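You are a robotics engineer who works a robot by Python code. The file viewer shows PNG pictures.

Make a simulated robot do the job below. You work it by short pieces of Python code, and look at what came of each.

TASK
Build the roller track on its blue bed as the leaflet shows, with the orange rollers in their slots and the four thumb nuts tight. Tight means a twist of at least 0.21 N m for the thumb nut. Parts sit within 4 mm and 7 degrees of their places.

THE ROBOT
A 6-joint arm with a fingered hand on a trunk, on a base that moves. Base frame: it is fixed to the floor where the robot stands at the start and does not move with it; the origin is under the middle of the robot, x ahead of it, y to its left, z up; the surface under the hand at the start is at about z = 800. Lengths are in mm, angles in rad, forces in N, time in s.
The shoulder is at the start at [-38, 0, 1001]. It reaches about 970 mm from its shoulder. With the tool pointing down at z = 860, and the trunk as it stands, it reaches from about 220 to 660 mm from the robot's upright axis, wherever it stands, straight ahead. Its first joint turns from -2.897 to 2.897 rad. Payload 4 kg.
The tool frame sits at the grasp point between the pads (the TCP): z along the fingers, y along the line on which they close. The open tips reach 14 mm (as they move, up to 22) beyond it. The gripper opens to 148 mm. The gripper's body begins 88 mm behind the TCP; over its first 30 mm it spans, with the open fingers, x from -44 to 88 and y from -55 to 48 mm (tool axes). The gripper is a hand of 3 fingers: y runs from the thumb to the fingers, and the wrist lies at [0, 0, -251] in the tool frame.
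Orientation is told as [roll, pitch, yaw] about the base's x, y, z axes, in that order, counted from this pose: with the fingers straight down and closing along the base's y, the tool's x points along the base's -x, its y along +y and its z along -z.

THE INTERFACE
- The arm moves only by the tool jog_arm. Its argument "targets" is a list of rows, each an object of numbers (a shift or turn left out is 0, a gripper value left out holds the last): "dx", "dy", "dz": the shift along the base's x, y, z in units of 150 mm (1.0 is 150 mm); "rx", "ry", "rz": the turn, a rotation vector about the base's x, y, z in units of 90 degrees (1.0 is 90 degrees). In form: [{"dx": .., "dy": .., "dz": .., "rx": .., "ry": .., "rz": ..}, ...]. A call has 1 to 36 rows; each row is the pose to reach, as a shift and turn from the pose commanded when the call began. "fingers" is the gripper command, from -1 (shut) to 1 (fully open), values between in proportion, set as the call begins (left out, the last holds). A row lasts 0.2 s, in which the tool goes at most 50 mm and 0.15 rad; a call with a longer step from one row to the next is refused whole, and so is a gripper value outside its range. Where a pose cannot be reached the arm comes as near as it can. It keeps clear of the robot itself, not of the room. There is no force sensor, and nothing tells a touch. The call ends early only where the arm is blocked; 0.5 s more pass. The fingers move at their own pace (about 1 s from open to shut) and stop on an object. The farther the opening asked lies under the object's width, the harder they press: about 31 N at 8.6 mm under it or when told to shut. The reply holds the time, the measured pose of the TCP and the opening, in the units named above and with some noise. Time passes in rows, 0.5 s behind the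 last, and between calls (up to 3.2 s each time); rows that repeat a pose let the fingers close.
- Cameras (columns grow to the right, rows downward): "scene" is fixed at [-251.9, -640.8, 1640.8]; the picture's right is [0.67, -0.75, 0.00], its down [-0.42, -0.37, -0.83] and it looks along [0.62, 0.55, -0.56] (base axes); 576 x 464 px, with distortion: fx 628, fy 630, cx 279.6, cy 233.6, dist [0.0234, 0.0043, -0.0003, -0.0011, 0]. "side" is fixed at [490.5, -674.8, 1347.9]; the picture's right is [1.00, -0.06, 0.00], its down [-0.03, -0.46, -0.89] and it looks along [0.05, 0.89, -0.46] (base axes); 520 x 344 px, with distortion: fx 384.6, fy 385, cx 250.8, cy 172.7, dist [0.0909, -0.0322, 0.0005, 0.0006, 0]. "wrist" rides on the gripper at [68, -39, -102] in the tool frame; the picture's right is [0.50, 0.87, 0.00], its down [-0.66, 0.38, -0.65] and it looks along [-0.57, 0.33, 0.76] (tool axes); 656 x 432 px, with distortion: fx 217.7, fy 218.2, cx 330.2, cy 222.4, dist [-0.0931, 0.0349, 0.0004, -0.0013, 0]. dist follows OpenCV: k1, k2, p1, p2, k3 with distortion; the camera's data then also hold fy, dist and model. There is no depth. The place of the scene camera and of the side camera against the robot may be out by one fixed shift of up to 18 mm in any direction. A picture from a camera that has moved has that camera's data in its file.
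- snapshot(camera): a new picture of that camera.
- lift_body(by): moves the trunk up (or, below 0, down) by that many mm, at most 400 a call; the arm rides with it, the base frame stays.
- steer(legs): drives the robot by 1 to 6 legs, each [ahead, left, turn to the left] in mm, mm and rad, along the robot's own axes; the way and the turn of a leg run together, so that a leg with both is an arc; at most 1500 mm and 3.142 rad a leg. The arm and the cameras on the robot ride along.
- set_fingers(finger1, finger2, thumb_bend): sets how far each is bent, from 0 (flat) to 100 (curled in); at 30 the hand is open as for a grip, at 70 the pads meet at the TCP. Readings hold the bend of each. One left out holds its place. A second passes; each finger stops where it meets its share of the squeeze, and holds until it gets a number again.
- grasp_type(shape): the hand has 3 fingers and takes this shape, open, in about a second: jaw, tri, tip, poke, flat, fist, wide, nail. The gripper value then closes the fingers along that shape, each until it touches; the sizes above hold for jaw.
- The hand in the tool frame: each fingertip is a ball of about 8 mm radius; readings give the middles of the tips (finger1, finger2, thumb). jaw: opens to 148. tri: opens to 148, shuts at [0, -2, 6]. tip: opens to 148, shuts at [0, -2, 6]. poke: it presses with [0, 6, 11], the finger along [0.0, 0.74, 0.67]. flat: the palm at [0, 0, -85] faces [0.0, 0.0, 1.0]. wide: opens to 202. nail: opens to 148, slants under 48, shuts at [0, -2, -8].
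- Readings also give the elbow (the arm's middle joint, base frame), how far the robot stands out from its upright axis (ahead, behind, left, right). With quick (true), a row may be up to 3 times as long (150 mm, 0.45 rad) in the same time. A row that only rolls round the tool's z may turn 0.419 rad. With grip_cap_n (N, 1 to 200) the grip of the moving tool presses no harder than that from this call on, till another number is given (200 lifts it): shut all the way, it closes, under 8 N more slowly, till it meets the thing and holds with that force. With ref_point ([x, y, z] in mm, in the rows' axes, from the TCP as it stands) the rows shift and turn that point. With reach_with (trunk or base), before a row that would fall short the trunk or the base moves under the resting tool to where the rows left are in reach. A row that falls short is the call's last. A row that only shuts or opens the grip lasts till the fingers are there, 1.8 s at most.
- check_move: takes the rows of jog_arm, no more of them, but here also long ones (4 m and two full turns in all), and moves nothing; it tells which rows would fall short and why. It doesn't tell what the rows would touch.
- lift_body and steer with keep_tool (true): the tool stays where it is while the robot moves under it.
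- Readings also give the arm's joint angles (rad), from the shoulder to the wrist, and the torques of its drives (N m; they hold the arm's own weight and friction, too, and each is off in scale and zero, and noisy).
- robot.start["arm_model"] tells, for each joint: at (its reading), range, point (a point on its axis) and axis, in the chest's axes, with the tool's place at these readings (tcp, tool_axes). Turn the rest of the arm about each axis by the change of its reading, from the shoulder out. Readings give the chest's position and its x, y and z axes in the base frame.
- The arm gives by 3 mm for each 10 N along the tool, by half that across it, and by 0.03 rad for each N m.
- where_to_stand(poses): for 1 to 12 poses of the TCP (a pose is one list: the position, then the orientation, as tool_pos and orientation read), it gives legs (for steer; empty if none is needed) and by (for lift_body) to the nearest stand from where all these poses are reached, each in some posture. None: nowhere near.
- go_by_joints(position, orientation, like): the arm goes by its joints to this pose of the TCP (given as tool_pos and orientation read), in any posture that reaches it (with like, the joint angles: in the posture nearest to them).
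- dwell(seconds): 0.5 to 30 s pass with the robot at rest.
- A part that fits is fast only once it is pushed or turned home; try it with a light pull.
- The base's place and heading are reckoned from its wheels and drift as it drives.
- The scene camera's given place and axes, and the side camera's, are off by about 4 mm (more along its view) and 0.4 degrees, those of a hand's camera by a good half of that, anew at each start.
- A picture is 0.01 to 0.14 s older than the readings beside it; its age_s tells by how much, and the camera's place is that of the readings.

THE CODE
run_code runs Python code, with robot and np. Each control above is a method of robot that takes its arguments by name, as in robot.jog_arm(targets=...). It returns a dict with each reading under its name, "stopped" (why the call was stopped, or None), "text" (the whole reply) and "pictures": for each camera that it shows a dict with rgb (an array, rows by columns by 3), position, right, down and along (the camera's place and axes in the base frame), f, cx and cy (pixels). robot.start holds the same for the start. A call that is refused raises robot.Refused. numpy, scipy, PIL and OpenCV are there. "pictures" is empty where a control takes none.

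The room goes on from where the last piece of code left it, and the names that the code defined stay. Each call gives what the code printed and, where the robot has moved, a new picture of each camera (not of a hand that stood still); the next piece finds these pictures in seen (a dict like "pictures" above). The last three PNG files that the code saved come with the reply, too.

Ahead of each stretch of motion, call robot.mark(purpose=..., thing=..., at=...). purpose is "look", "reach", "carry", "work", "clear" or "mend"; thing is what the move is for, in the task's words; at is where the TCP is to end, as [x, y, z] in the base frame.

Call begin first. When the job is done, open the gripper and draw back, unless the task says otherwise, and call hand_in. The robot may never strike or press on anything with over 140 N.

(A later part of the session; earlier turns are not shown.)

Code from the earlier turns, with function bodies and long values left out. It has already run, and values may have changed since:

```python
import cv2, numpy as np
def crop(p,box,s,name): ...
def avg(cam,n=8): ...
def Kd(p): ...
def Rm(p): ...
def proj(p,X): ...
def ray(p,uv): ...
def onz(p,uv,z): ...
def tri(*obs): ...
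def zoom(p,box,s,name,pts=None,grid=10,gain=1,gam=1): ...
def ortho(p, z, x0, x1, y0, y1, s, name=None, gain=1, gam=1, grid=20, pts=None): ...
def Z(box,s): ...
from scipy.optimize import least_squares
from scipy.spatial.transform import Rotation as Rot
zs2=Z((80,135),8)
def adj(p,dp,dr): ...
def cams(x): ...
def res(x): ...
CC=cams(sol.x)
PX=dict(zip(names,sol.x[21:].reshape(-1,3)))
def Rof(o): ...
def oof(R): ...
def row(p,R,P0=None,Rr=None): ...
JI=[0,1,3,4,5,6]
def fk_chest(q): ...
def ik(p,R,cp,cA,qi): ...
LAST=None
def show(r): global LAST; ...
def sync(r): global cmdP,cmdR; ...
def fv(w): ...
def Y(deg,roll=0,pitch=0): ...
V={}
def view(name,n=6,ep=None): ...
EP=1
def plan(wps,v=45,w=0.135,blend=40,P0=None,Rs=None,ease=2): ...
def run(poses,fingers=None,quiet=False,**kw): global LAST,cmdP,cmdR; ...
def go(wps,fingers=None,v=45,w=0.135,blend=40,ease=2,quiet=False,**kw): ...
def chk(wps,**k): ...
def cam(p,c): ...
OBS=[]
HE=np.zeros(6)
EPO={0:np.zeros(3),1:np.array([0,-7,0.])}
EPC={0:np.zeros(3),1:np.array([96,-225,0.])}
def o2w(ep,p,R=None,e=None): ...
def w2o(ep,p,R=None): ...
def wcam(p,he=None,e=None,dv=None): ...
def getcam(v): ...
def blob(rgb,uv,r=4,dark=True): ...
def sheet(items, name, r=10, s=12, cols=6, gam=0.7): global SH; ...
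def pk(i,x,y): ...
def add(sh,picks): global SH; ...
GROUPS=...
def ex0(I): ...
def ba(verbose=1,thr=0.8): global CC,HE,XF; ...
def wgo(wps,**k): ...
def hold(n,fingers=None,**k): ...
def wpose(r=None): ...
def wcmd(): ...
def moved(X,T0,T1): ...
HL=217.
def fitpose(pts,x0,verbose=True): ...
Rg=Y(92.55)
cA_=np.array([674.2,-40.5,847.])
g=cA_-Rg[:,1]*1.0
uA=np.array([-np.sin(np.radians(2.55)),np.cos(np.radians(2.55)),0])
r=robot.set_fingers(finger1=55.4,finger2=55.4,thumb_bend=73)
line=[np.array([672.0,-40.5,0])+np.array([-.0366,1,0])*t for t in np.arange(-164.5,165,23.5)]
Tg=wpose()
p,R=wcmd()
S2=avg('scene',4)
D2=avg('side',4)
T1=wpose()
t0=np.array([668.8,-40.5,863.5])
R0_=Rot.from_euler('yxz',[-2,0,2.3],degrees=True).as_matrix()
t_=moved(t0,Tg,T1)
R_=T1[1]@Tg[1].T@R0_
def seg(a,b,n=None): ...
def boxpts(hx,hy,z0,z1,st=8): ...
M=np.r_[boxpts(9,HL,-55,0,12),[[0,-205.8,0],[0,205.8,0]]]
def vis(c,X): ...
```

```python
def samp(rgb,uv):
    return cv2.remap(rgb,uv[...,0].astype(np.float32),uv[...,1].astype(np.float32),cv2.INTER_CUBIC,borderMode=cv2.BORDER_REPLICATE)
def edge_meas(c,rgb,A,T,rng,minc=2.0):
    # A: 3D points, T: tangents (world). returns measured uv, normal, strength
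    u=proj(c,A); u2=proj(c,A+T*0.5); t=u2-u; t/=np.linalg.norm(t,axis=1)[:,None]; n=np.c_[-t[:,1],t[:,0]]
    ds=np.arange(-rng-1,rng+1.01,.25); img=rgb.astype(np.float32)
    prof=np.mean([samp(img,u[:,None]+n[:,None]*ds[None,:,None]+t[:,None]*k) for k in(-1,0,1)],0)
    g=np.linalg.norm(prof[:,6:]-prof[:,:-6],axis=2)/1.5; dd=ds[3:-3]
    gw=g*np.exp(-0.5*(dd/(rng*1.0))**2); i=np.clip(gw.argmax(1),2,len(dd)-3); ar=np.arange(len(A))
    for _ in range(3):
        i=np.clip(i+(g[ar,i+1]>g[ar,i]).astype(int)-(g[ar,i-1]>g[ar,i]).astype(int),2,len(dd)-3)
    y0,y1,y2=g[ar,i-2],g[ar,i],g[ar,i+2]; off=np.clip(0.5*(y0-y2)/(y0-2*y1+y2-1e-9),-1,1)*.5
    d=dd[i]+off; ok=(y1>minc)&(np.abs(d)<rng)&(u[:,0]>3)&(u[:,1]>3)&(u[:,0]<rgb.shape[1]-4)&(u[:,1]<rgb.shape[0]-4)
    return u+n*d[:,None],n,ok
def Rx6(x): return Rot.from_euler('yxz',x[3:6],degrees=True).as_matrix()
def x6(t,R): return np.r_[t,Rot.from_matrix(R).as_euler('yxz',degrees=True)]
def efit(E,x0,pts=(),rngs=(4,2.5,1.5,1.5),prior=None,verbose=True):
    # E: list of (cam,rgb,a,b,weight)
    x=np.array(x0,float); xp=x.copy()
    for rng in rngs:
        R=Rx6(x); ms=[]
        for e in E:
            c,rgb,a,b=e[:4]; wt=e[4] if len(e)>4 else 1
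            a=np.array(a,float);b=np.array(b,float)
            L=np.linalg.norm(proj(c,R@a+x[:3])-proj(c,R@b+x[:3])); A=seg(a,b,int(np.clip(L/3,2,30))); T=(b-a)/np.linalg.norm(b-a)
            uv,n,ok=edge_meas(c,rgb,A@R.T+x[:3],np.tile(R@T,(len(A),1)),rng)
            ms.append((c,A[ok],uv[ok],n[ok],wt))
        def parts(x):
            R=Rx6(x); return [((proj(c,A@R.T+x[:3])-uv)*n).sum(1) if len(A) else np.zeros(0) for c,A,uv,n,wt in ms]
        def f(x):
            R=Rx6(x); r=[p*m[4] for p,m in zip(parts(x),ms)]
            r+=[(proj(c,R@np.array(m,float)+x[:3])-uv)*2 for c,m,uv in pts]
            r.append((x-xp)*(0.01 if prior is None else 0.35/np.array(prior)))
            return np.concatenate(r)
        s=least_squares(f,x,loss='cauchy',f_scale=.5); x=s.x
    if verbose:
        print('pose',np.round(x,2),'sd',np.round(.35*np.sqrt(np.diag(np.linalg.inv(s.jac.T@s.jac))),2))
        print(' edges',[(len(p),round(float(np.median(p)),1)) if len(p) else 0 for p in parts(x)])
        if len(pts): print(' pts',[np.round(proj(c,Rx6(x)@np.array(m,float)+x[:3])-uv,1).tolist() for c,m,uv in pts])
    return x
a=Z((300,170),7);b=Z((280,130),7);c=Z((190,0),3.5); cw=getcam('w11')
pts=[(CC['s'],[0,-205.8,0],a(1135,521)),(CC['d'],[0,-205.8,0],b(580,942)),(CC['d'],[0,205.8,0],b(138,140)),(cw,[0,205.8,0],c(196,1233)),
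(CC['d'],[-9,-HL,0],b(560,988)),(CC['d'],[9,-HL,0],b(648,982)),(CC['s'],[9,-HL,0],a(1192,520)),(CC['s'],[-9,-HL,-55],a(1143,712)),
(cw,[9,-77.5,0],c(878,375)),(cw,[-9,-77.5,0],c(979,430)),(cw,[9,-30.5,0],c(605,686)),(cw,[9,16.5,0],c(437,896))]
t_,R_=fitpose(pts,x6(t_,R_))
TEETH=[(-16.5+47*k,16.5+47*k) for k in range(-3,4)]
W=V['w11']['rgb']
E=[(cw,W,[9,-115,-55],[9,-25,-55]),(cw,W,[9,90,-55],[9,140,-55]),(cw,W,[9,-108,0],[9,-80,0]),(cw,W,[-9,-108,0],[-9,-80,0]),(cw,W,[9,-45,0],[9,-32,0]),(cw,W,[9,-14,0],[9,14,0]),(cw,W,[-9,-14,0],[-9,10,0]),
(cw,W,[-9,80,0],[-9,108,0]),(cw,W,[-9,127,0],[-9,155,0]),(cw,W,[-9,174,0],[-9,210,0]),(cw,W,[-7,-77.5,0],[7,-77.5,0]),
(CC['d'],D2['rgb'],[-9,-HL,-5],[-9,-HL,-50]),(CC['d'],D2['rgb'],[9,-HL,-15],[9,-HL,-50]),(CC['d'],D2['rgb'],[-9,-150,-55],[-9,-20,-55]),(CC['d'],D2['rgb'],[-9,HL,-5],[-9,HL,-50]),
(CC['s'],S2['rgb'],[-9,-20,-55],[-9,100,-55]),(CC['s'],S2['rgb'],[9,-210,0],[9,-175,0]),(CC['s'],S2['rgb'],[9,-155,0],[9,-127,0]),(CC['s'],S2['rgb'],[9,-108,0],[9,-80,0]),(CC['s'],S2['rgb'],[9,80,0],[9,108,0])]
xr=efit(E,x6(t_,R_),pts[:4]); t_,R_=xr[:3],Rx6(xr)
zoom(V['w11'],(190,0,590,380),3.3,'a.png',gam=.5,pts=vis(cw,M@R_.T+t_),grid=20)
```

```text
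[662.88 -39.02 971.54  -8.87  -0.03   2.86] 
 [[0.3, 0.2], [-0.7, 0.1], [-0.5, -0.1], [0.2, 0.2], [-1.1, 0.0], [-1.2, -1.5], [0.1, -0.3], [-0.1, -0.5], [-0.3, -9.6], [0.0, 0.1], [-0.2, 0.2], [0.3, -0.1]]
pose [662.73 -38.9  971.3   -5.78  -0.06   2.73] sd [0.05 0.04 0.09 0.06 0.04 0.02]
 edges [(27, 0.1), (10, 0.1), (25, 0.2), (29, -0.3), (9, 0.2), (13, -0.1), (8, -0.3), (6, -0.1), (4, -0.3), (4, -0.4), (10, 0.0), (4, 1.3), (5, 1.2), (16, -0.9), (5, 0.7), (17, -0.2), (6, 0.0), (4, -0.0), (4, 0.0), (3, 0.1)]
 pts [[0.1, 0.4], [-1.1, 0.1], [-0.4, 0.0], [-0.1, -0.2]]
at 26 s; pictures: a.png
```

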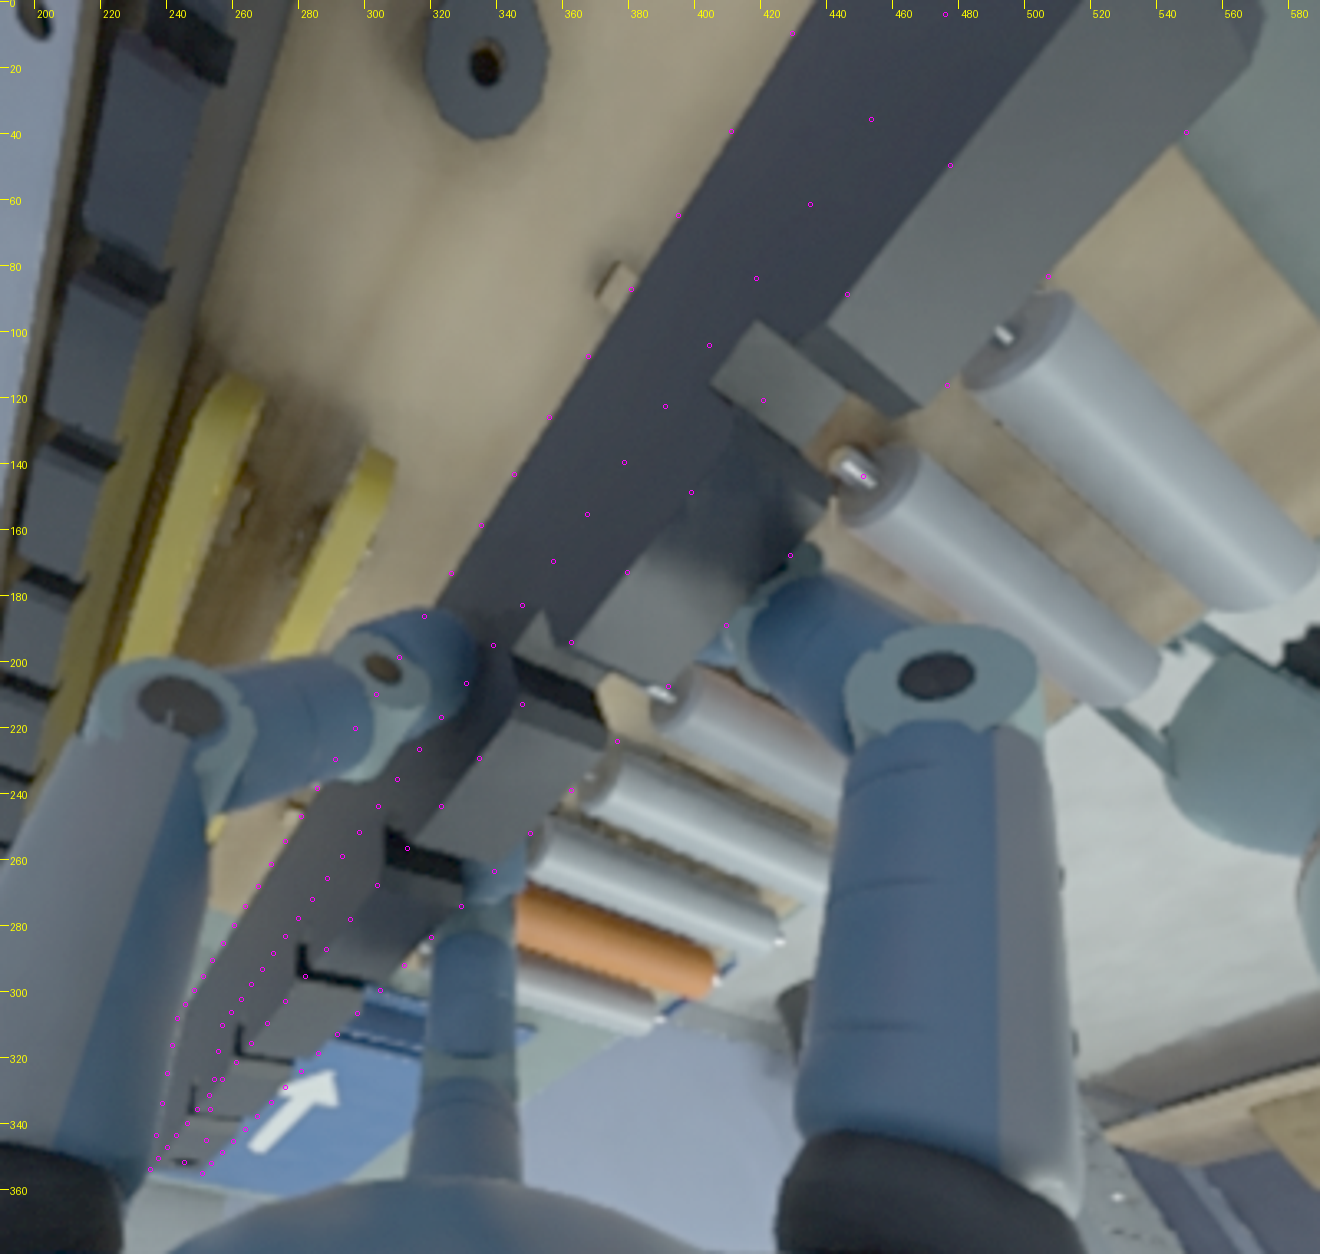

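```python
def rel(T,t,R): return (T[1].T@(t-T[0]),T[1].T@R)
def ap(T,H): return (T[0]+T[1]@H[0],T[1]@H[1])
def hand_for(t,R,H):
    Rh=R@H[1].T; return (np.array(t)-Rh@H[0],Rh)
def Rz(d): return Rot.from_euler('z',d,degrees=True).as_matrix()
H=rel(wpose(),t_,R_); print(H)
cN=(PX['stNL_b']+PX['stNR_b'])/2
ph,Rh=hand_for([cN[0],cN[1],966],Rz(4.38),H); print(ph,np.degrees(oof(Rh)))
bo=np.array(LAST['robot x, y, heading']); bw=o2w(EP,[bo[0],bo[1],0]); dB=np.array([78,300,0])-bw; print(dB)
wp=[(ph-dB,Rh)]
print(chk([w2o(EP,*wp[0])]))
wgo(wp,v=40)
th=bo[2]+EPO[EP][2]; leg=Rz(-np.degrees(th))@dB
r=robot.steer(legs=[[float(leg[0]),float(leg[1]),0]]); show(r)
def newep(r):
    global EP
    bo=np.array(r['robot x, y, heading']); c=np.array([bo[0],bo[1],0.]); w=o2w(EP,c); e=np.array([w[0]-c[0],w[1]-c[1],EPO[EP][2]])
    EP+=1; EPC[EP]=c; EPO[EP]=e; sync(r)
newep(r)
view('w12'); S2=avg('scene',5);D2=avg('side',5)
```

```text
(array([ -3.554,  11.845, -18.618]), array([[-0.005, -1.   , -0.005],
       [-0.995,  0.005,  0.098],
       [-0.098,  0.005, -0.995]]))
[414.569 508.991 946.298] [ 5.605 -0.262 94.073]
[-19.625 529.501   0.   ]
every row is in reach
t 28.0 stopped: None | pos [432.9, -16.1, 948.9] ori [0.095, -0.004, 1.641] w 26.6 
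  tips [[31.7, 23.2, 5.3], [-30.8, 24.1, 5.7], [-0.3, -3.8, 4.2]] bend [53.0, 54.0, 73.0] 
  q [-0.522, 0.4, 0.0, 2.077, -0.009, 0.663, -2.681] tq [-0.78, -15.35, -1.27, -5.4, -0.06, 0.14, 0.15] 
  base [96.5, -225.8, -0.001] chest [53.2, -226.5, 1155.4] [0.9951, 0.0018, -0.0993] travel [-300.0, 17.0] out [419.0, 260.0, 334.0, 260.0]
  err [ 0.5 -0.4  2.6] [-0.02 -0.16 -0.25] rows 9
t 32.9 stopped: None | pos [408.6, 514.5, 947.8] ori [0.097, -0.003, 1.642] w 26.6 
  tips [[31.7, 23.2, 5.3], [-30.8, 24.1, 5.7], [-0.3, -3.8, 4.2]] bend [53.0, 54.0, 73.0] 
  q [-0.52, 0.4, 0.0, 2.075, -0.007, 0.665, -2.683] tq [-1.09, -15.21, -1.29, -5.31, -0.14, 0.09, 0.18] 
  base [78.1, 300.0, 0.01] chest [29.5, 302.5, 1155.1] [0.9951, 0.0036, -0.0992] travel [-300.0, 17.0] out [419.0, 260.0, 336.0, 260.0]
at 33 s; pictures: scene, wrist, side
```

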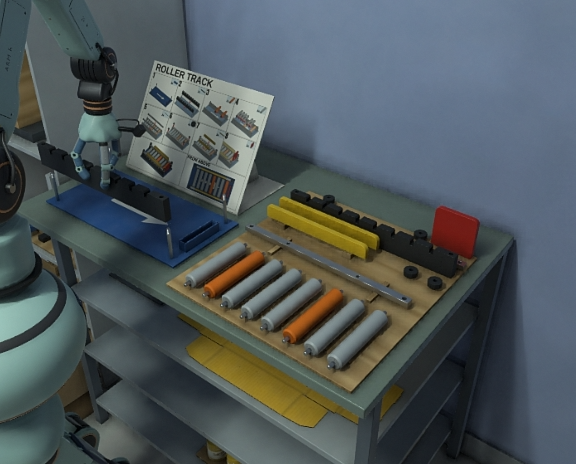

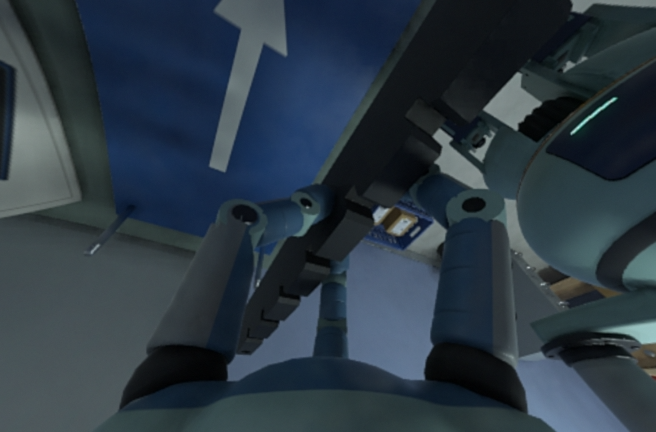

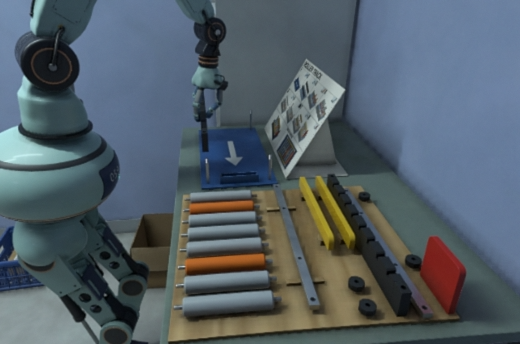

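```python
def lmsheet(v,keys,name,**k):
    c=getcam(v); its=[]
    for kk in keys:
        if (PX[kk]-c['position'])@c['along']<10: continue
        uv=proj(c,PX[kk])
        if 2<uv[0]<654 and 2<uv[1]<400: its.append(('%d %s %s'%(len(its),v,kk),V[v]['rgb'],uv))
    sheet(its,name,**k); return SH
PX.setdefault('leaf_BL',np.array([624.,750,804.]))
PX['bed_FL']=PX['bed_FR']+460*np.array([-np.sin(np.radians(4.38)),np.cos(np.radians(4.38)),0])
BED=['arr_tip','arr_near','arr_far','arr_tn','arr_tf','stFL_b','stFL_t','stNL_b','stNL_t','stFR_b','stFR_t','stNR_b','stNR_t','bed_FL','bed_FR','bed_NR']
SA=lmsheet('w12',BED,'a.png',r=16,s=10,cols=4)
t_,R_=ap(wpose(),H); print(x6(t_,R_))
st=np.array([PX[k] for k in PX if k.startswith('st') and k[-2]=='_' and k[2] in 'NF'])
zoom(S2,(30,130,190,265),8,'b.png',gam=.55,pts=vis(CC['s'],np.r_[M[-2:]@R_.T+t_,st]))
zoom(D2,(180,90,280,195),10,'c.png',gam=.55,pts=vis(CC['d'],np.r_[M[-2:]@R_.T+t_,st]))
```

```text
[402.048 512.54  967.488  -0.047  -0.09    4.191]
at 33 s; pictures: a.png, b.png, c.png
```

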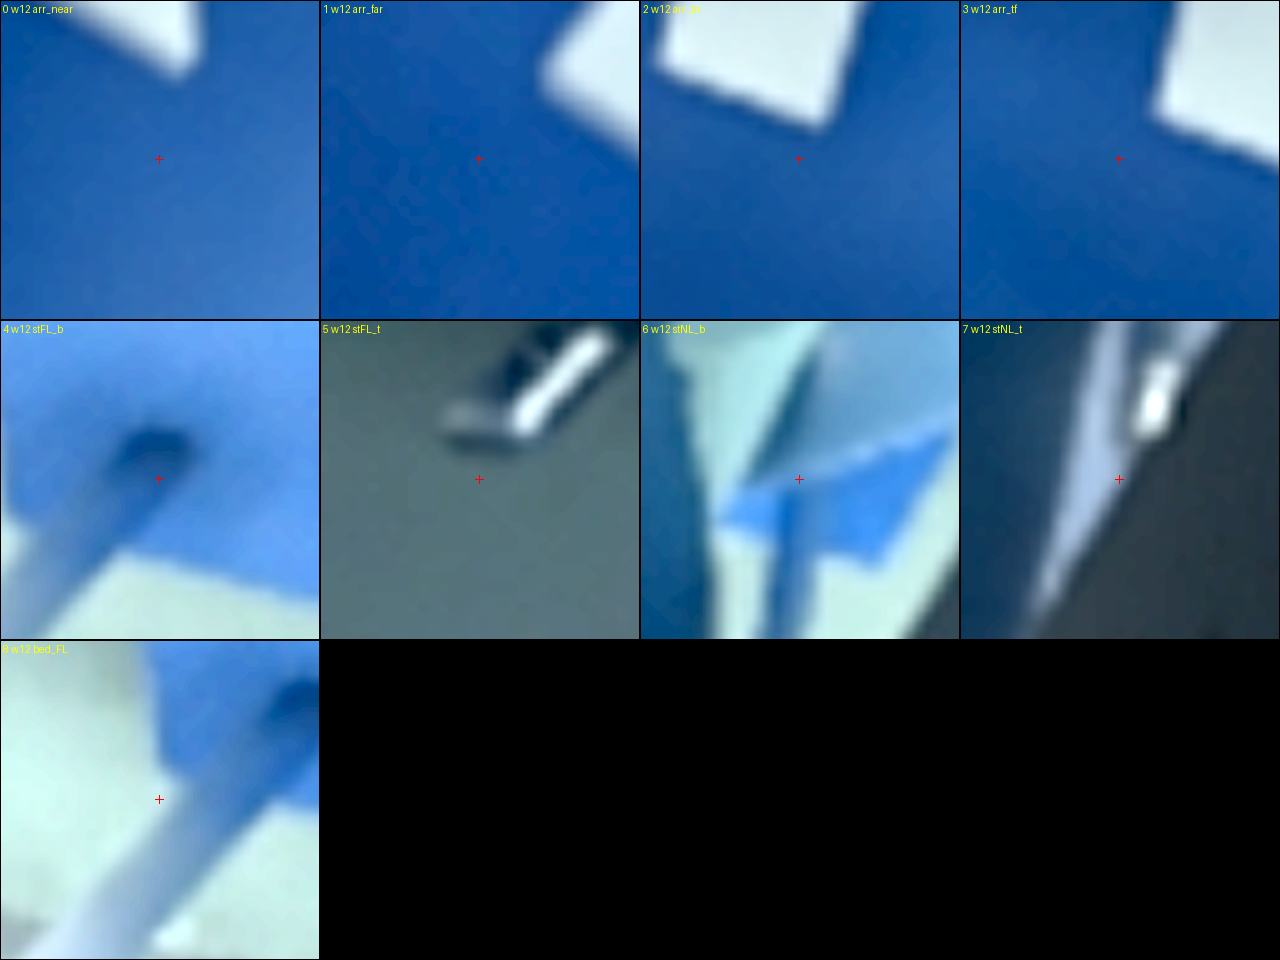

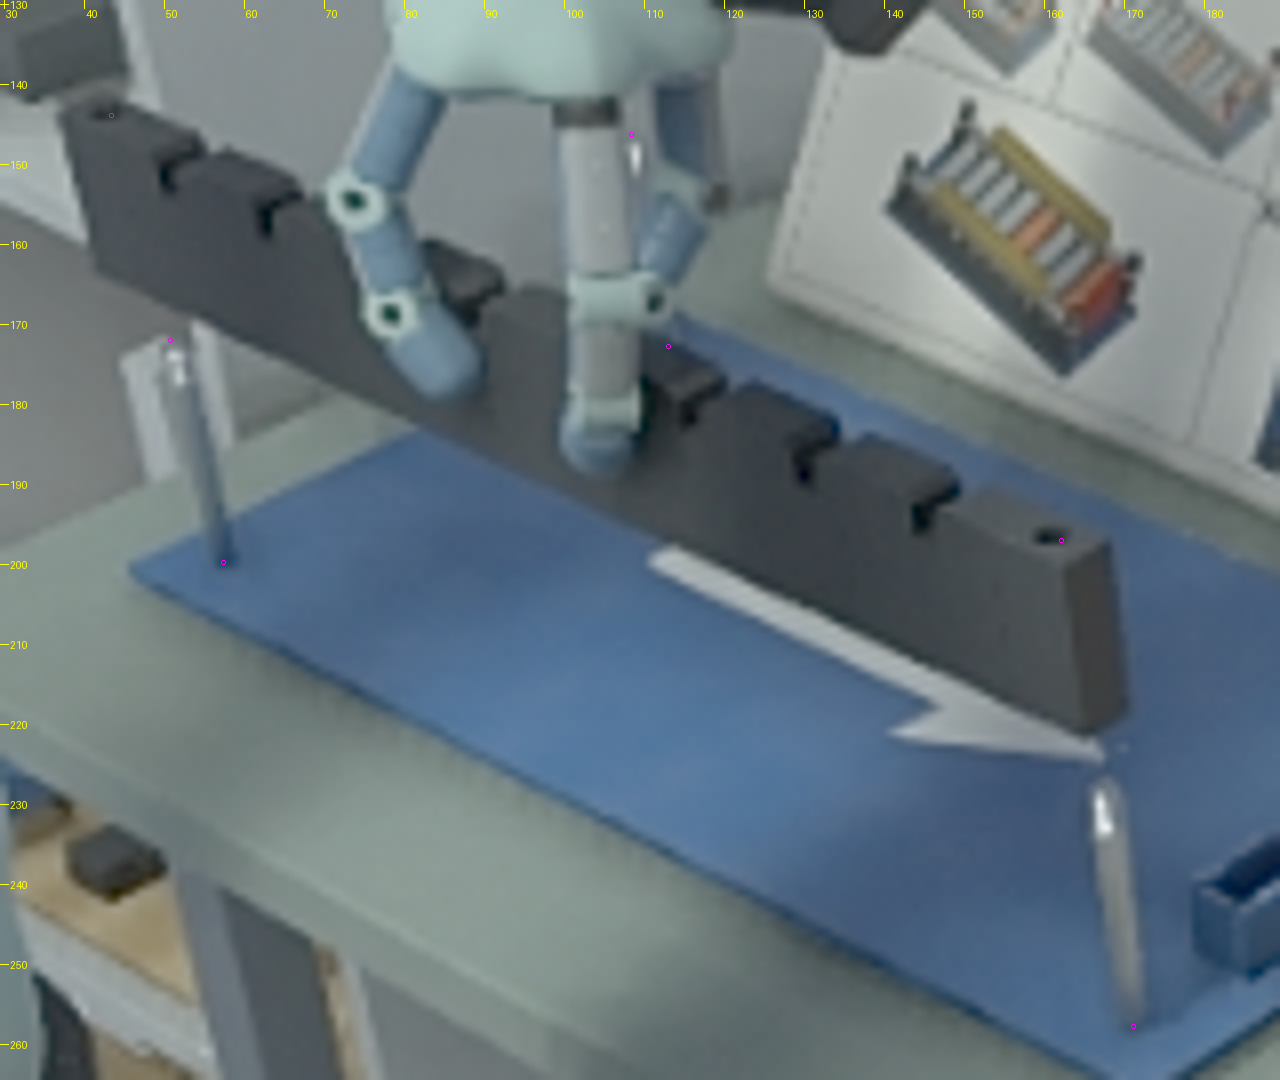

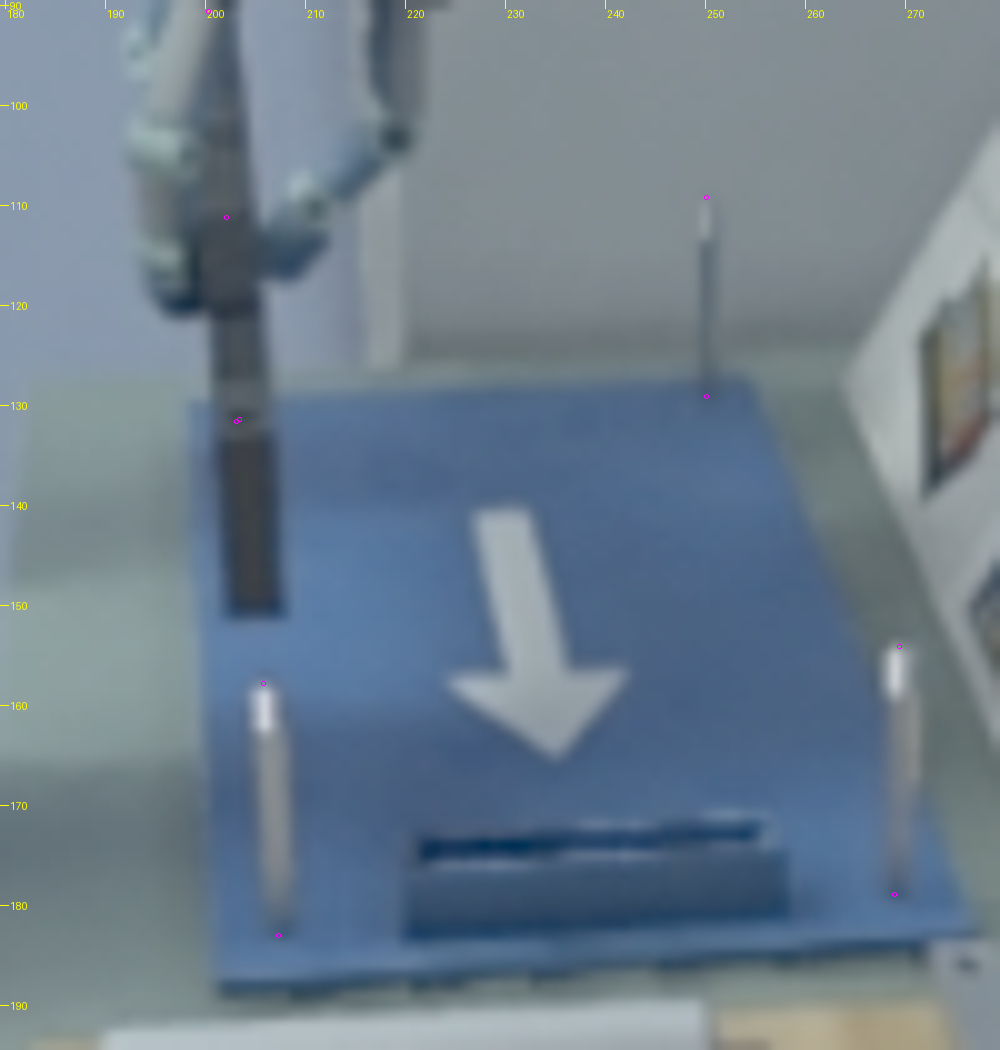

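```python
add(SA,{0:(186,86),1:(536,78),2:(828,133),3:(1153,119),4:(155,452),5:(487,432),7:(1143,433),8:(162,773)})
SH=SA; OBS.append(('w12','bed_NL',pk(6,883,575))); PX['bed_NL']=PX['bed_NR']+460*np.array([-.076,.997,0])
a=Z((30,130),8);b=Z((180,90),10)
OBS+=[('s','stNL_b',np.array(a(224,561))),('s','stNL_t',np.array(a(174,345))),('s','bed_NL',np.array(a(127,568))),('d','bed_NL',np.array(b(189,402))),('d','bed_FL',np.array(b(751,376))),('s','bed_FL',np.array(zs2(281,268)))]
GROUPS[2]+=['bed_NL','bed_FL']
ba(0)
for k in BED+['bed_NL']: print(k,np.round(PX[k],1))
def vpose(v):
    # hand pose (world) that goes with wrist view v, incl. per-view correction
    c=getcam(v); Rc=Rm(c).T; u,s_,vt=np.linalg.svd(Rc); Rc=u@vt
    Rn=Rc@Rot.from_rotvec(HE[3:]).as_matrix().T; pos=c['position']-Rn@HE[:3]
    Rh=Rn@CT.T; return pos-Rh@CP,Rh
# nominal camera mount in the tool frame, from the start reading
Rh0=Rof(robot.start['orientation']); u,s_,vt=np.linalg.svd(Rm(robot.start['pictures']['wrist']).T); CT=Rh0.T@(u@vt); CP=Rh0.T@(robot.start['pictures']['wrist']['position']-robot.start['tool_pos'])
print(CT.T,CP); print(vpose('w12'),wpose())
def railE(cw,W):
    return [(cw,W,[9,-115,-55],[9,-25,-55]),(cw,W,[9,90,-55],[9,140,-55]),(cw,W,[9,-108,0],[9,-80,0]),(cw,W,[-9,-108,0],[-9,-80,0]),(cw,W,[9,-45,0],[9,-32,0]),(cw,W,[9,-14,0],[9,14,0]),(cw,W,[-9,-14,0],[-9,10,0]),
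(cw,W,[-9,80,0],[-9,108,0]),(cw,W,[-9,127,0],[-9,155,0]),(cw,W,[-9,174,0],[-9,210,0]),(cw,W,[-7,-77.5,0],[7,-77.5,0])]
cw=getcam('w12'); t_,R_=ap(vpose('w12'),H); print('pred',x6(t_,R_))
xr=efit(railE(cw,V['w12']['rgb']),x6(t_,R_),prior=[2,2,2,2,.5,.5])
Es=[(CC['s'],S2['rgb'],[-9,-210,-55],[-9,-60,-55]),(CC['s'],S2['rgb'],[-9,60,-55],[-9,210,-55]),(CC['s'],S2['rgb'],[9,-HL,-5],[9,-HL,-50]),(CC['s'],S2['rgb'],[-9,HL,-5],[-9,HL,-50]),(CC['s'],S2['rgb'],[9,-210,0],[9,-175,0]),(CC['s'],S2['rgb'],[9,175,0],[9,210,0]),
(CC['d'],D2['rgb'],[-9,-HL,-5],[-9,-HL,-50]),(CC['d'],D2['rgb'],[9,-HL,-5],[9,-HL,-50]),(CC['d'],D2['rgb'],[-6,-HL,-55],[6,-HL,-55]),(CC['d'],D2['rgb'],[9,-210,0],[9,-120,0]),(CC['d'],D2['rgb'],[-9,-210,0],[-9,-120,0]),(CC['d'],D2['rgb'],[9,60,0],[9,210,0])]
ph=[(CC['s'],[0,-205.8,0],a(1051,537)),(CC['s'],[0,205.8,0],a(105,116))]
xf=efit(Es,xr,ph,prior=[5,5,5,2,1,1])
xa=efit(railE(cw,V['w12']['rgb'])+Es,xr,ph,prior=[5,5,5,2,1,1])
for x in(xr,xf,xa):
    print([np.round(Rx6(x)@[0,s*205.8,-55]+x[:3]-PX[k],1) for s,k in((-1,'stNR_t'),(1,'stNL_t'))])
```

```text
cost 82.63167887596478 HE [1.58  0.437 0.311] [-0.014  0.33   0.108]
EP {1: (array([ 1.1, -3.8]), np.float64(-0.19)), 2: (array([3.9, 3.1]), np.float64(-0.17))}
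  big w0 railB_L [-1.4 -0.3]
  big w0 strA_L [0.4 0.8]
  big w0 nut1 [0.  1.2]
  big w0 stFR_b [0.8 0.4]
  big s stNR_t [-0.1  0.9]
  big d bed_FR [-0.8  0.2]
  big w1 stNR_t [-1.1  0.7]
  big w1 stNL_b [ 0.1 -0.8]
  big w2 arr_tip [-0.9  0.1]
  big w2 stFR_b [1.1 0.3]
  big w12 stFL_b [ 1.  -0.3]
  big w12 stNL_t [-0.1  1.9]
  big s bed_FL [-1.3 -0.2]
arr_tip [501.7 415.6 809.5]
arr_near [467.5 479.1 809.5]
arr_far [528.6 483.3 809.5]
arr_tn [477.5 619.7 809.5]
arr_tf [497.3 621.6 809.5]
stFL_b [569.1 731.6 809.6]
stFL_t [569.1 731.5 888.8]
stNL_b [388.7 717.8 809.5]
stNL_t [388.6 717.8 888.8]
stFR_b [600.2 320.7 809.4]
stFR_t [600.  320.8 889. ]
stNR_b [419.8 307.  809.5]
stNR_t [419.8 307.  889. ]
bed_FL [586.3 755.6 809.5]
bed_FR [620.3 296.  809.5]
bed_NR [402.9 280.1 809.5]
bed_NL [367.7 740.6 809.5]
[[ 0.499  0.867 -0.001]
 [-0.656  0.377 -0.654]
 [-0.566  0.327  0.757]] [  66.039  -41.234 -102.066]
(array([411.502, 513.824, 946.79 ]), array([[ 0.068, -0.993, -0.097],
       [-0.998, -0.068, -0.002],
       [-0.004,  0.097, -0.995]])) (array([413.165, 516.664, 947.8  ]), array([[ 0.068, -0.993, -0.097],
       [-0.998, -0.068, -0.004],
       [-0.003,  0.097, -0.995]]))
pred [401.309 516.608 966.486  -0.026  -0.023   4.214]
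pose [402.01 517.18 964.47  -0.41  -0.18   4.24] sd [0.14 0.04 0.2  0.08 0.1  0.07]
 edges [(27, 0.0), (10, 0.1), (21, 0.1), (30, -0.0), (6, -0.1), (13, -0.4), (11, 0.1), (6, 0.1), (4, 0.1), (4, 0.1), (10, 0.0)]
pose [402.82 518.03 965.78  -0.8   -0.01   4.3 ] sd [0.29 0.71 0.44 0.49 0.08 0.06]
 edges [(17, 0.0), (14, -0.1), (6, 0.2), (5, -0.2), (4, 0.1), (3, 0.0), (5, 0.1), (5, -0.4), (2, 0.2), (3, 0.1), (3, -0.4), (4, -0.1)]
 pts [[0.3, -0.0], [-0.0, -0.3]]
pose [402.85 517.33 965.57   0.05  -0.13   4.24] sd [0.09 0.04 0.12 0.08 0.04 0.03]
 edges [(27, 0.1), (10, 0.1), (21, 0.9), (30, -0.2), (5, 0.3), (13, -0.0), (11, -0.1), (6, -0.1), (4, -0.1), (4, -0.2), (10, -0.0), (17, -0.3), (14, -0.4), (6, 0.2), (5, -0.2), (3, -0.0), (3, -0.1), (5, 0.3), (5, -0.1), (2, 0.2), (3, 0.0), (3, -0.5), (4, -0.1)]
 pts [[0.4, 0.0], [0.3, -0.0]]
[array([-2.2,  4.8, 21.2]), array([-1.4,  4.5, 20. ])]
[array([-0.8,  5.8, 21.9]), array([-0.5,  5.5, 21.9])]
[array([-1.7,  4.9, 22.1]), array([-1. ,  4.7, 21.3])]
at 33 s; pictures: none, as the robot has not moved
```

```python
def cpof(r,p):
    Rh=Rof(r['orientation']); return Rh.T@(p['position']-np.array(r['tool_pos'])), np.degrees(Rot.from_matrix(CT.T@Rh.T@Rm(p).T).as_rotvec())
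print(LAST['pictures'].keys())
for i in range(5):
    p=robot.snapshot(camera='wrist')['pictures']['wrist']; print(p['position'],cpof(LAST,p))
q=np.array(LAST['joint angles'])[JI]; pc,Rc=fk_chest(q); cA=np.array(LAST['chest axes']); print(cA.T@pc+LAST['chest position'],LAST['tool_pos'])
for v in V: print(v,V[v]['position'])
```

```text
dict_keys([])
[ 462.5  449.  1043.9] (array([  68.88 ,  -39.546, -100.61 ]), array([-0.073, -0.015, -0.021]))
[ 462.5  449.  1043.9] (array([  68.88 ,  -39.546, -100.61 ]), array([-0.073, -0.015, -0.021]))
[ 462.5  449.  1043.9] (array([  68.88 ,  -39.546, -100.61 ]), array([-0.073, -0.015, -0.021]))
[ 462.5  449.  1043.9] (array([  68.88 ,  -39.546, -100.61 ]), array([-0.073, -0.015, -0.021]))
[ 462.5  449.  1043.9] (array([  68.88 ,  -39.546, -100.61 ]), array([-0.073, -0.015, -0.021]))
[409.23  513.815 947.42 ] [408.6, 514.5, 947.8]
w0 [ 342.9   96.2 1248.8]
w1 [ 440.6 -126.9 1248.7]
w2 [ 706.2 -100.5 1006.5]
w3 [705.2 -99.1 950.7]
w4 [704.8 -98.9 950.9]
w5 [ 704.   -98.1 1056.9]
w6 [ 700.  -101.9 1021.7]
w7 [ 695.7 -104.4 1002.7]
w8 [ 699.8 -154.1  965. ]
w9 [ 716.  -103.3  948.9]
w10 [ 716.2 -103.4  948.6]
w11 [ 715.2 -101.1 1054.6]
w12 [ 462.5  449.  1043.9]
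at 33 s; pictures: none, as the robot has not moved
```

```python
CP=np.array([68,-39.4,-101.3])
def rgo(steps,about=None,**k):
    # steps: list of (world shift, world rotvec in deg) from the present command; about: world point for the turn
    p,R=wcmd(); wps=[]
    for d,rv in steps:
        Q=Rot.from_rotvec(np.radians(rv)).as_matrix(); c=p if about is None else np.array(about)
        wps.append((c+Q@(p-c)+np.array(d,float),Q@R))
    return wgo(wps,**k)
def mpose():
    p=robot.snapshot(camera='wrist')['pictures']['wrist']; u,s_,vt=np.linalg.svd(Rm(p).T); Rh=(u@vt)@CT.T
    return o2w(EP,p['position']-Rh@CP,Rh)
H=rel(vpose('w12'),xa[:3],Rx6(xa))
rgo([([1.3,-4.9,-8],[0,0.2,0.08]),([1.3,-4.9,-17.5],[0,0.2,0.08])],about=xa[:3]-[0,0,55],v=8,blend=4)
view('w13'); S2=avg('scene',5);D2=avg('side',5)
cw=getcam('w13'); t_,R_=ap(vpose('w13'),H); print('pred',x6(t_,R_))
def railEs(S2,D2): return [(CC['s'],S2['rgb'],[-9,-195,-55],[-9,-60,-55]),(CC['s'],S2['rgb'],[-9,60,-55],[-9,195,-55]),(CC['s'],S2['rgb'],[9,-HL,-5],[9,-HL,-50]),(CC['s'],S2['rgb'],[-9,HL,-5],[-9,HL,-50]),(CC['s'],S2['rgb'],[9,-210,0],[9,-175,0]),(CC['s'],S2['rgb'],[9,175,0],[9,210,0]),
(CC['d'],D2['rgb'],[-9,-HL,-5],[-9,-HL,-50]),(CC['d'],D2['rgb'],[9,-HL,-5],[9,-HL,-50]),(CC['d'],D2['rgb'],[9,-210,0],[9,-120,0]),(CC['d'],D2['rgb'],[-9,-210,0],[-9,-120,0]),(CC['d'],D2['rgb'],[9,60,0],[9,210,0])]
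xr=efit(railE(cw,V['w13']['rgb']),x6(t_,R_),prior=[2,2,2,2,.5,.5])
xf=efit(railEs(S2,D2),xr,prior=[3,3,3,2,1,1])
for x in(x6(t_,R_),xr,xf):
    print([np.round(Rx6(x)@[0,s*205.8,-55]+x[:3]-PX[k],1) for s,k in((-1,'stNR_t'),(1,'stNL_t'))])
its=[]
for k,s in(('stNR_t',-1),('stNL_t',1)):
    for c,I in(('s',S2),('d',D2)):
        its.append((k+c,I['rgb'],proj(CC[c],PX[k]+[0,0,15]),proj(CC[c],np.array([PX[k]+[0,0,z] for z in(0,-20,-40,xf[2]-PX[k][2])]))))
sheet(its,'a.png',r=22,s=8,cols=4)
lmsheet('w13',BED+['bed_NL'],'b.png',r=10,s=12,cols=5)
```

```text
t 34.0 stopped: None | pos [409.7, 506.8, 930.1] ori [0.097, -0.004, 1.642] w 26.6 
  tips [[31.7, 23.2, 5.3], [-30.8, 24.1, 5.7], [-0.3, -3.8, 4.2]] bend [53.0, 54.0, 73.0] 
  q [-0.506, 0.435, 0.0, 2.086, -0.007, 0.621, -2.697] tq [-1.12, -15.25, -1.14, -4.88, -0.15, 0.02, 0.15] 
  base [78.1, 299.8, 0.01] chest [30.4, 301.0, 1154.7] [0.995, 0.0037, -0.0994] travel [-300.0, 17.0] out [420.0, 260.0, 334.0, 260.0]
  err [-0.3 -2.8 -0.2] [ 0.06 -0.2  -0.08] rows 4
pred [405.603 511.564 949.242   0.033  -0.067   4.282]
pose [405.03 511.46 948.4   -0.21  -0.16   4.3 ] sd [0.17 0.04 0.23 0.1  0.1  0.07]
 edges [(26, -0.0), (10, 0.1), (14, 0.7), (30, -0.1), (7, -0.0), (13, -0.2), (11, 0.1), (6, 0.1), (4, 0.1), (4, 0.1), (10, -0.0)]
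pose [404.05 511.81 949.07  -0.38   0.15   4.31] sd [0.34 0.65 0.46 0.55 0.11 0.07]
 edges [(15, -0.0), (12, -0.0), (5, 0.0), (5, -0.1), (4, 0.1), (3, 0.1), (5, 0.1), (5, -0.3), (3, 0.2), (3, -0.3), (4, -0.2)]
[array([ 1.1, -0.8,  5.5]), array([ 1.6, -1.1,  5.2])]
[array([ 0.9, -0.9,  5. ]), array([ 1.2, -1.2,  4. ])]
[array([ 0.1, -0.3,  4.6]), array([ 0.3, -0.6,  5.8])]
at 34 s; pictures: scene, wrist, side, a.png, b.png
```

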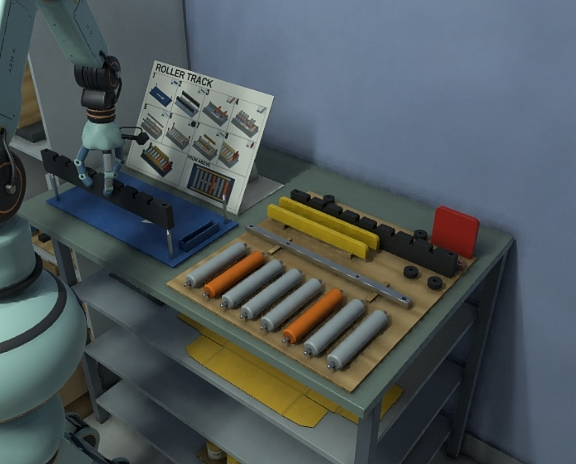

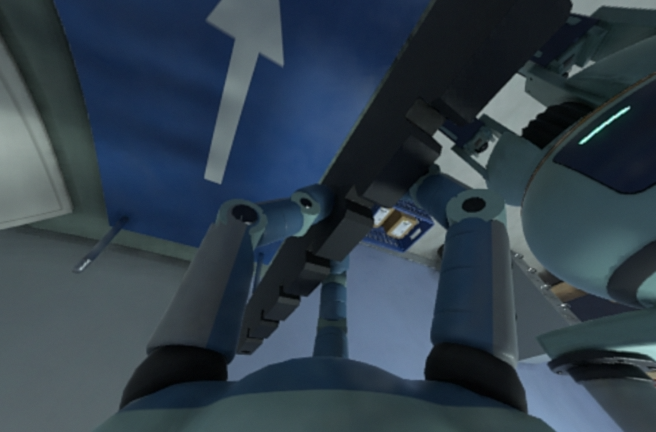

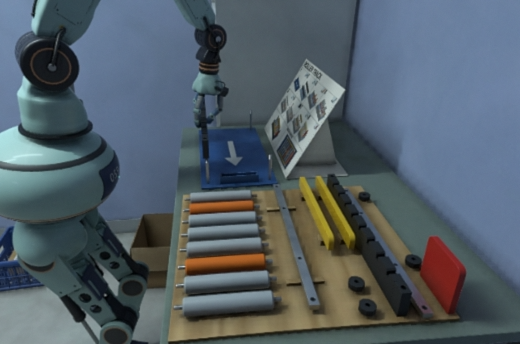

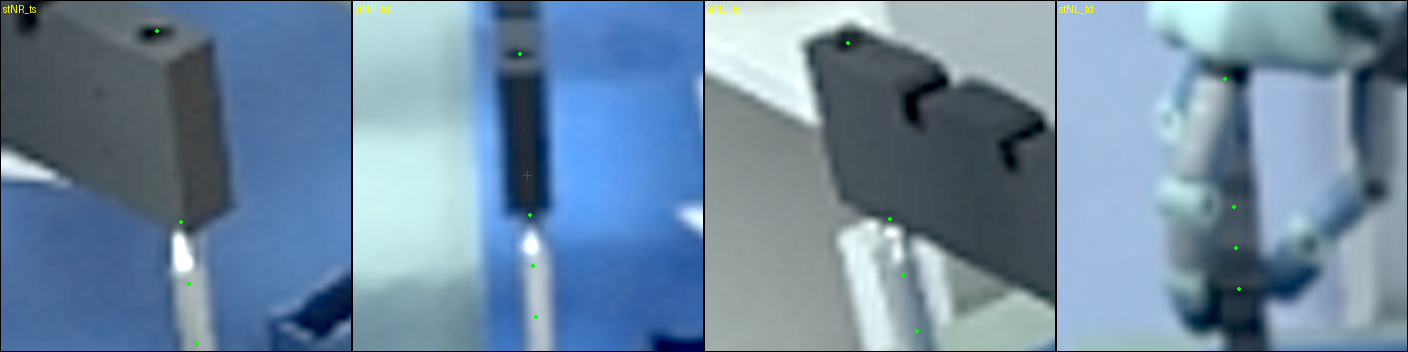

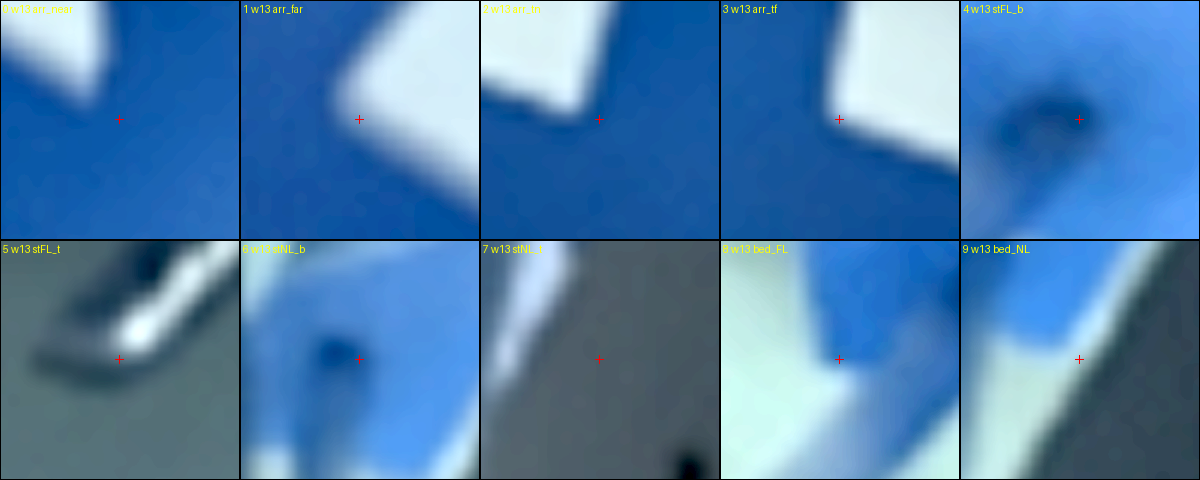

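```python
rgo([([0.2,0.5,-20],[0,0,0])],v=6)
view('w14',3); S2=avg('scene',3);D2=avg('side',3)
cw=getcam('w14'); t_,R_=ap(vpose('w14'),H); print('pred',x6(t_,R_))
xr=efit(railE(cw,V['w14']['rgb']),x6(t_,R_),prior=[2,2,2,2,.5,.5])
xf=efit(railEs(S2,D2),xr,prior=[3,3,3,2,1,1])
```

```text
t 35.5 stopped: None | pos [409.8, 507.7, 909.8] ori [0.097, -0.003, 1.642] w 26.6 
  tips [[31.7, 23.2, 5.3], [-30.8, 24.1, 5.7], [-0.3, -3.8, 4.2]] bend [53.0, 53.0, 73.0] 
  q [-0.506, 0.482, 0.0, 2.087, -0.01, 0.574, -2.695] tq [-1.65, -15.56, -1.32, -4.95, -0.16, 0.02, 0.18] 
  base [78.1, 299.8, 0.01] chest [30.4, 301.0, 1154.7] [0.995, 0.0037, -0.0993] travel [-300.0, 17.0] out [420.0, 260.0, 334.0, 260.0]
  err [-0.4 -2.4 -0.5] [ 0.   -0.2  -0.08] rows 6
pred [404.449 511.312 927.586   0.062  -0.298   4.314]
pose [403.8  511.48 926.73  -0.36  -1.     4.4 ] sd [0.14 0.04 0.2  0.08 0.1  0.07]
 edges [(27, 0.0), (10, 0.1), (16, 0.2), (30, -0.1), (8, 0.0), (13, -0.2), (11, 0.1), (6, 0.1), (4, 0.1), (4, 0.1), (10, 0.0)]
pose [404.11 511.99 928.32  -0.48  -0.65   4.42] sd [0.35 0.64 0.44 0.52 0.11 0.07]
 edges [(15, -0.0), (12, 0.0), (5, 0.1), (5, -0.1), (3, 0.1), (3, 0.1), (5, 0.1), (4, -0.3), (3, 0.2), (3, -0.4), (4, -0.1)]
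at 35 s; pictures: scene, wrist, side
```

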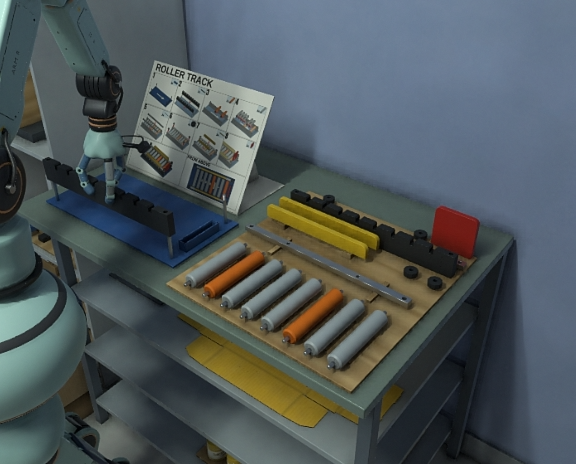

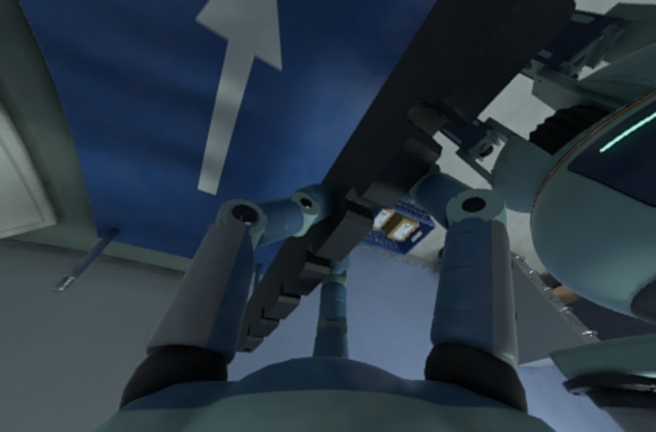

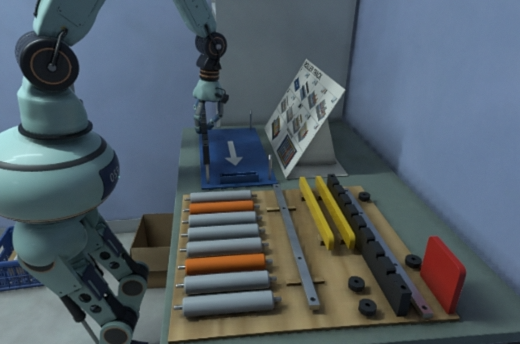

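```python
rgo([([0,0,-10],[0.4,0,0]),([0,0,-45],[0.4,0,0])],about=xf[:3],v=9)
view('w15',3); S2=avg('scene',3);D2=avg('side',3)
cw=getcam('w15'); t_,R_=ap(vpose('w15'),H); print('pred',x6(t_,R_))
xr=efit(railE(cw,V['w15']['rgb']),x6(t_,R_),prior=[2,2,2,2,1,.5])
xf=efit(railEs(S2,D2),xr,prior=[3,3,3,2,1,1])
```

```text
t 37.3 stopped: None | pos [409.8, 506.9, 864.4] ori [0.099, -0.013, 1.642] w 27.6 
  tips [[32.3, 24.2, 5.0], [-31.4, 24.0, 4.9], [0.8, -4.0, 2.9]] bend [53.0, 53.0, 69.0] 
  q [-0.494, 0.59, 0.0, 2.084, 0.016, 0.466, -2.731] tq [-0.55, -16.5, -1.21, -4.07, -0.11, 0.18, 0.21] 
  base [78.3, 299.8, 0.01] chest [31.1, 301.2, 1156.2] [0.995, 0.0036, -0.0997] travel [-300.0, 17.0] out [420.0, 260.0, 335.0, 260.0]
  err [-0.4 -3.3 -0.9] [ 0.16 -0.05 -0.08] rows 7
pred [405.965 511.781 882.82    0.172   0.603   4.349]
pose [406.05 512.81 884.26   0.57  -1.94   4.55] sd [0.15 0.04 0.21 0.07 0.12 0.08]
 edges [(26, 0.0), (9, 0.1), (16, 0.0), (30, 0.1), (7, 0.0), (13, -0.1), (11, -0.2), (5, 0.2), (4, 0.3), (4, 0.3), (10, 0.0)]
pose [404.91 512.71 883.94   0.6   -1.38   4.39] sd [0.32 0.64 0.46 0.5  0.11 0.07]
 edges [(14, -0.0), (12, -0.0), (5, 0.0), (5, -0.1), (4, 0.1), (3, 0.1), (4, 0.1), (4, -0.1), (4, 0.2), (4, -0.1), (4, -0.1)]
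at 37 s; pictures: scene, wrist, side
```

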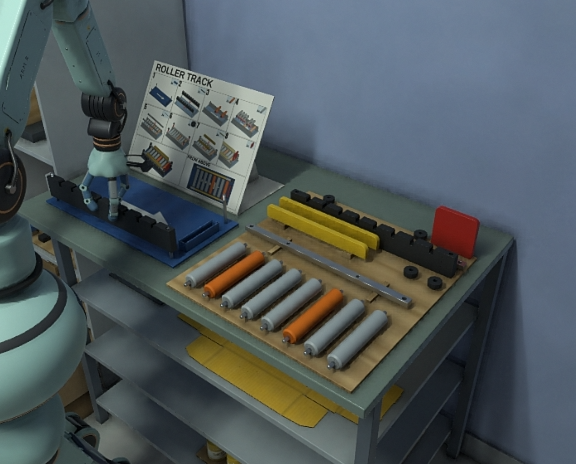

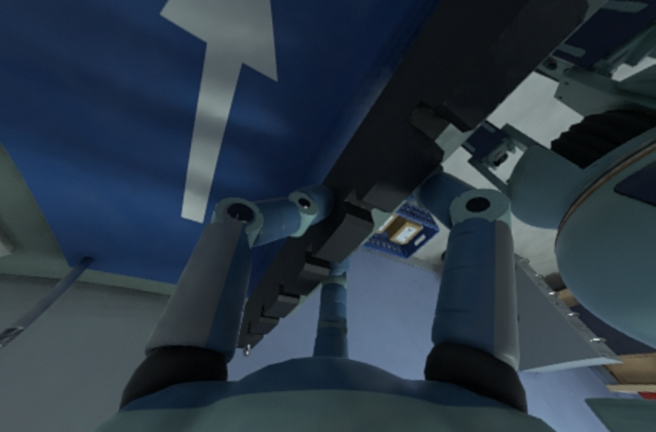

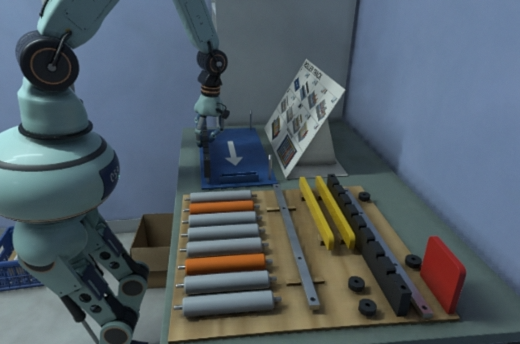

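```python
robot.mark(purpose='work',thing='near side rail',at=[414,509,844])
rgo([([-0.8,0,-6],[1.0,0,0]),([-0.8,0,-14],[0.8,0,0]),([-0.8,0,-22],[0.2,0,0])],about=xf[:3]-[0,0,25],v=6,blend=3)
view('w16',3); S2=avg('scene',3);D2=avg('side',3)
cw=getcam('w16'); t_,R_=ap(vpose('w16'),H); print('pred',x6(t_,R_))
x0=np.array([404.2,512.4,864.5,0,0,4.34])
xr=efit(railE(cw,V['w16']['rgb']),x0,prior=[2,2,2,2,1,.5])
xf=efit(railEs(S2,D2),x0,prior=[3,3,3,2,1,1])
zoom(S2,(30,150,200,275),8,'b.png',gam=.55)
```

```text
t 39.0 stopped: None | pos [410.1, 507.4, 843.3] ori [0.101, -0.016, 1.647] w 28.4 
  tips [[32.9, 23.2, 3.7], [-31.1, 23.3, 4.0], [0.3, -4.2, 2.2]] bend [53.0, 54.0, 68.0] 
  q [-0.494, 0.639, 0.0, 2.079, 0.019, 0.422, -2.74] tq [-1.01, -16.66, -1.22, -3.7, 0.07, 0.13, 0.21] 
  base [78.2, 299.8, 0.01] chest [30.7, 301.1, 1156.1] [0.995, 0.0037, -0.0996] travel [-300.0, 17.0] out [418.0, 260.0, 334.0, 260.0]
  err [ 0.7 -2.8  0. ] [0.13 0.08 0.21] rows 6
pred [404.251 512.546 863.191   0.221   0.54    4.57 ]
pose [404.46 512.45 864.55  -0.83  -0.17   4.39] sd [0.13 0.04 0.18 0.09 0.12 0.09]
 edges [(14, 0.0), (10, 0.0), (22, 0.1), (30, -0.0), (7, 0.1), (13, -0.2), (11, 0.0), (6, 0.1), (4, 0.1), (4, 0.0), (10, 0.0)]
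pose [404.23 512.25 864.13  -0.27   0.17   4.49] sd [0.36 0.66 0.48 0.52 0.12 0.07]
 edges [(15, 0.0), (12, 0.0), (5, 0.1), (5, -0.1), (4, 0.0), (3, -0.0), (4, -0.0), (4, -0.0), (3, 0.5), (4, -0.3), (3, -0.2)]
at 39 s; pictures: scene, wrist, side, b.png
```

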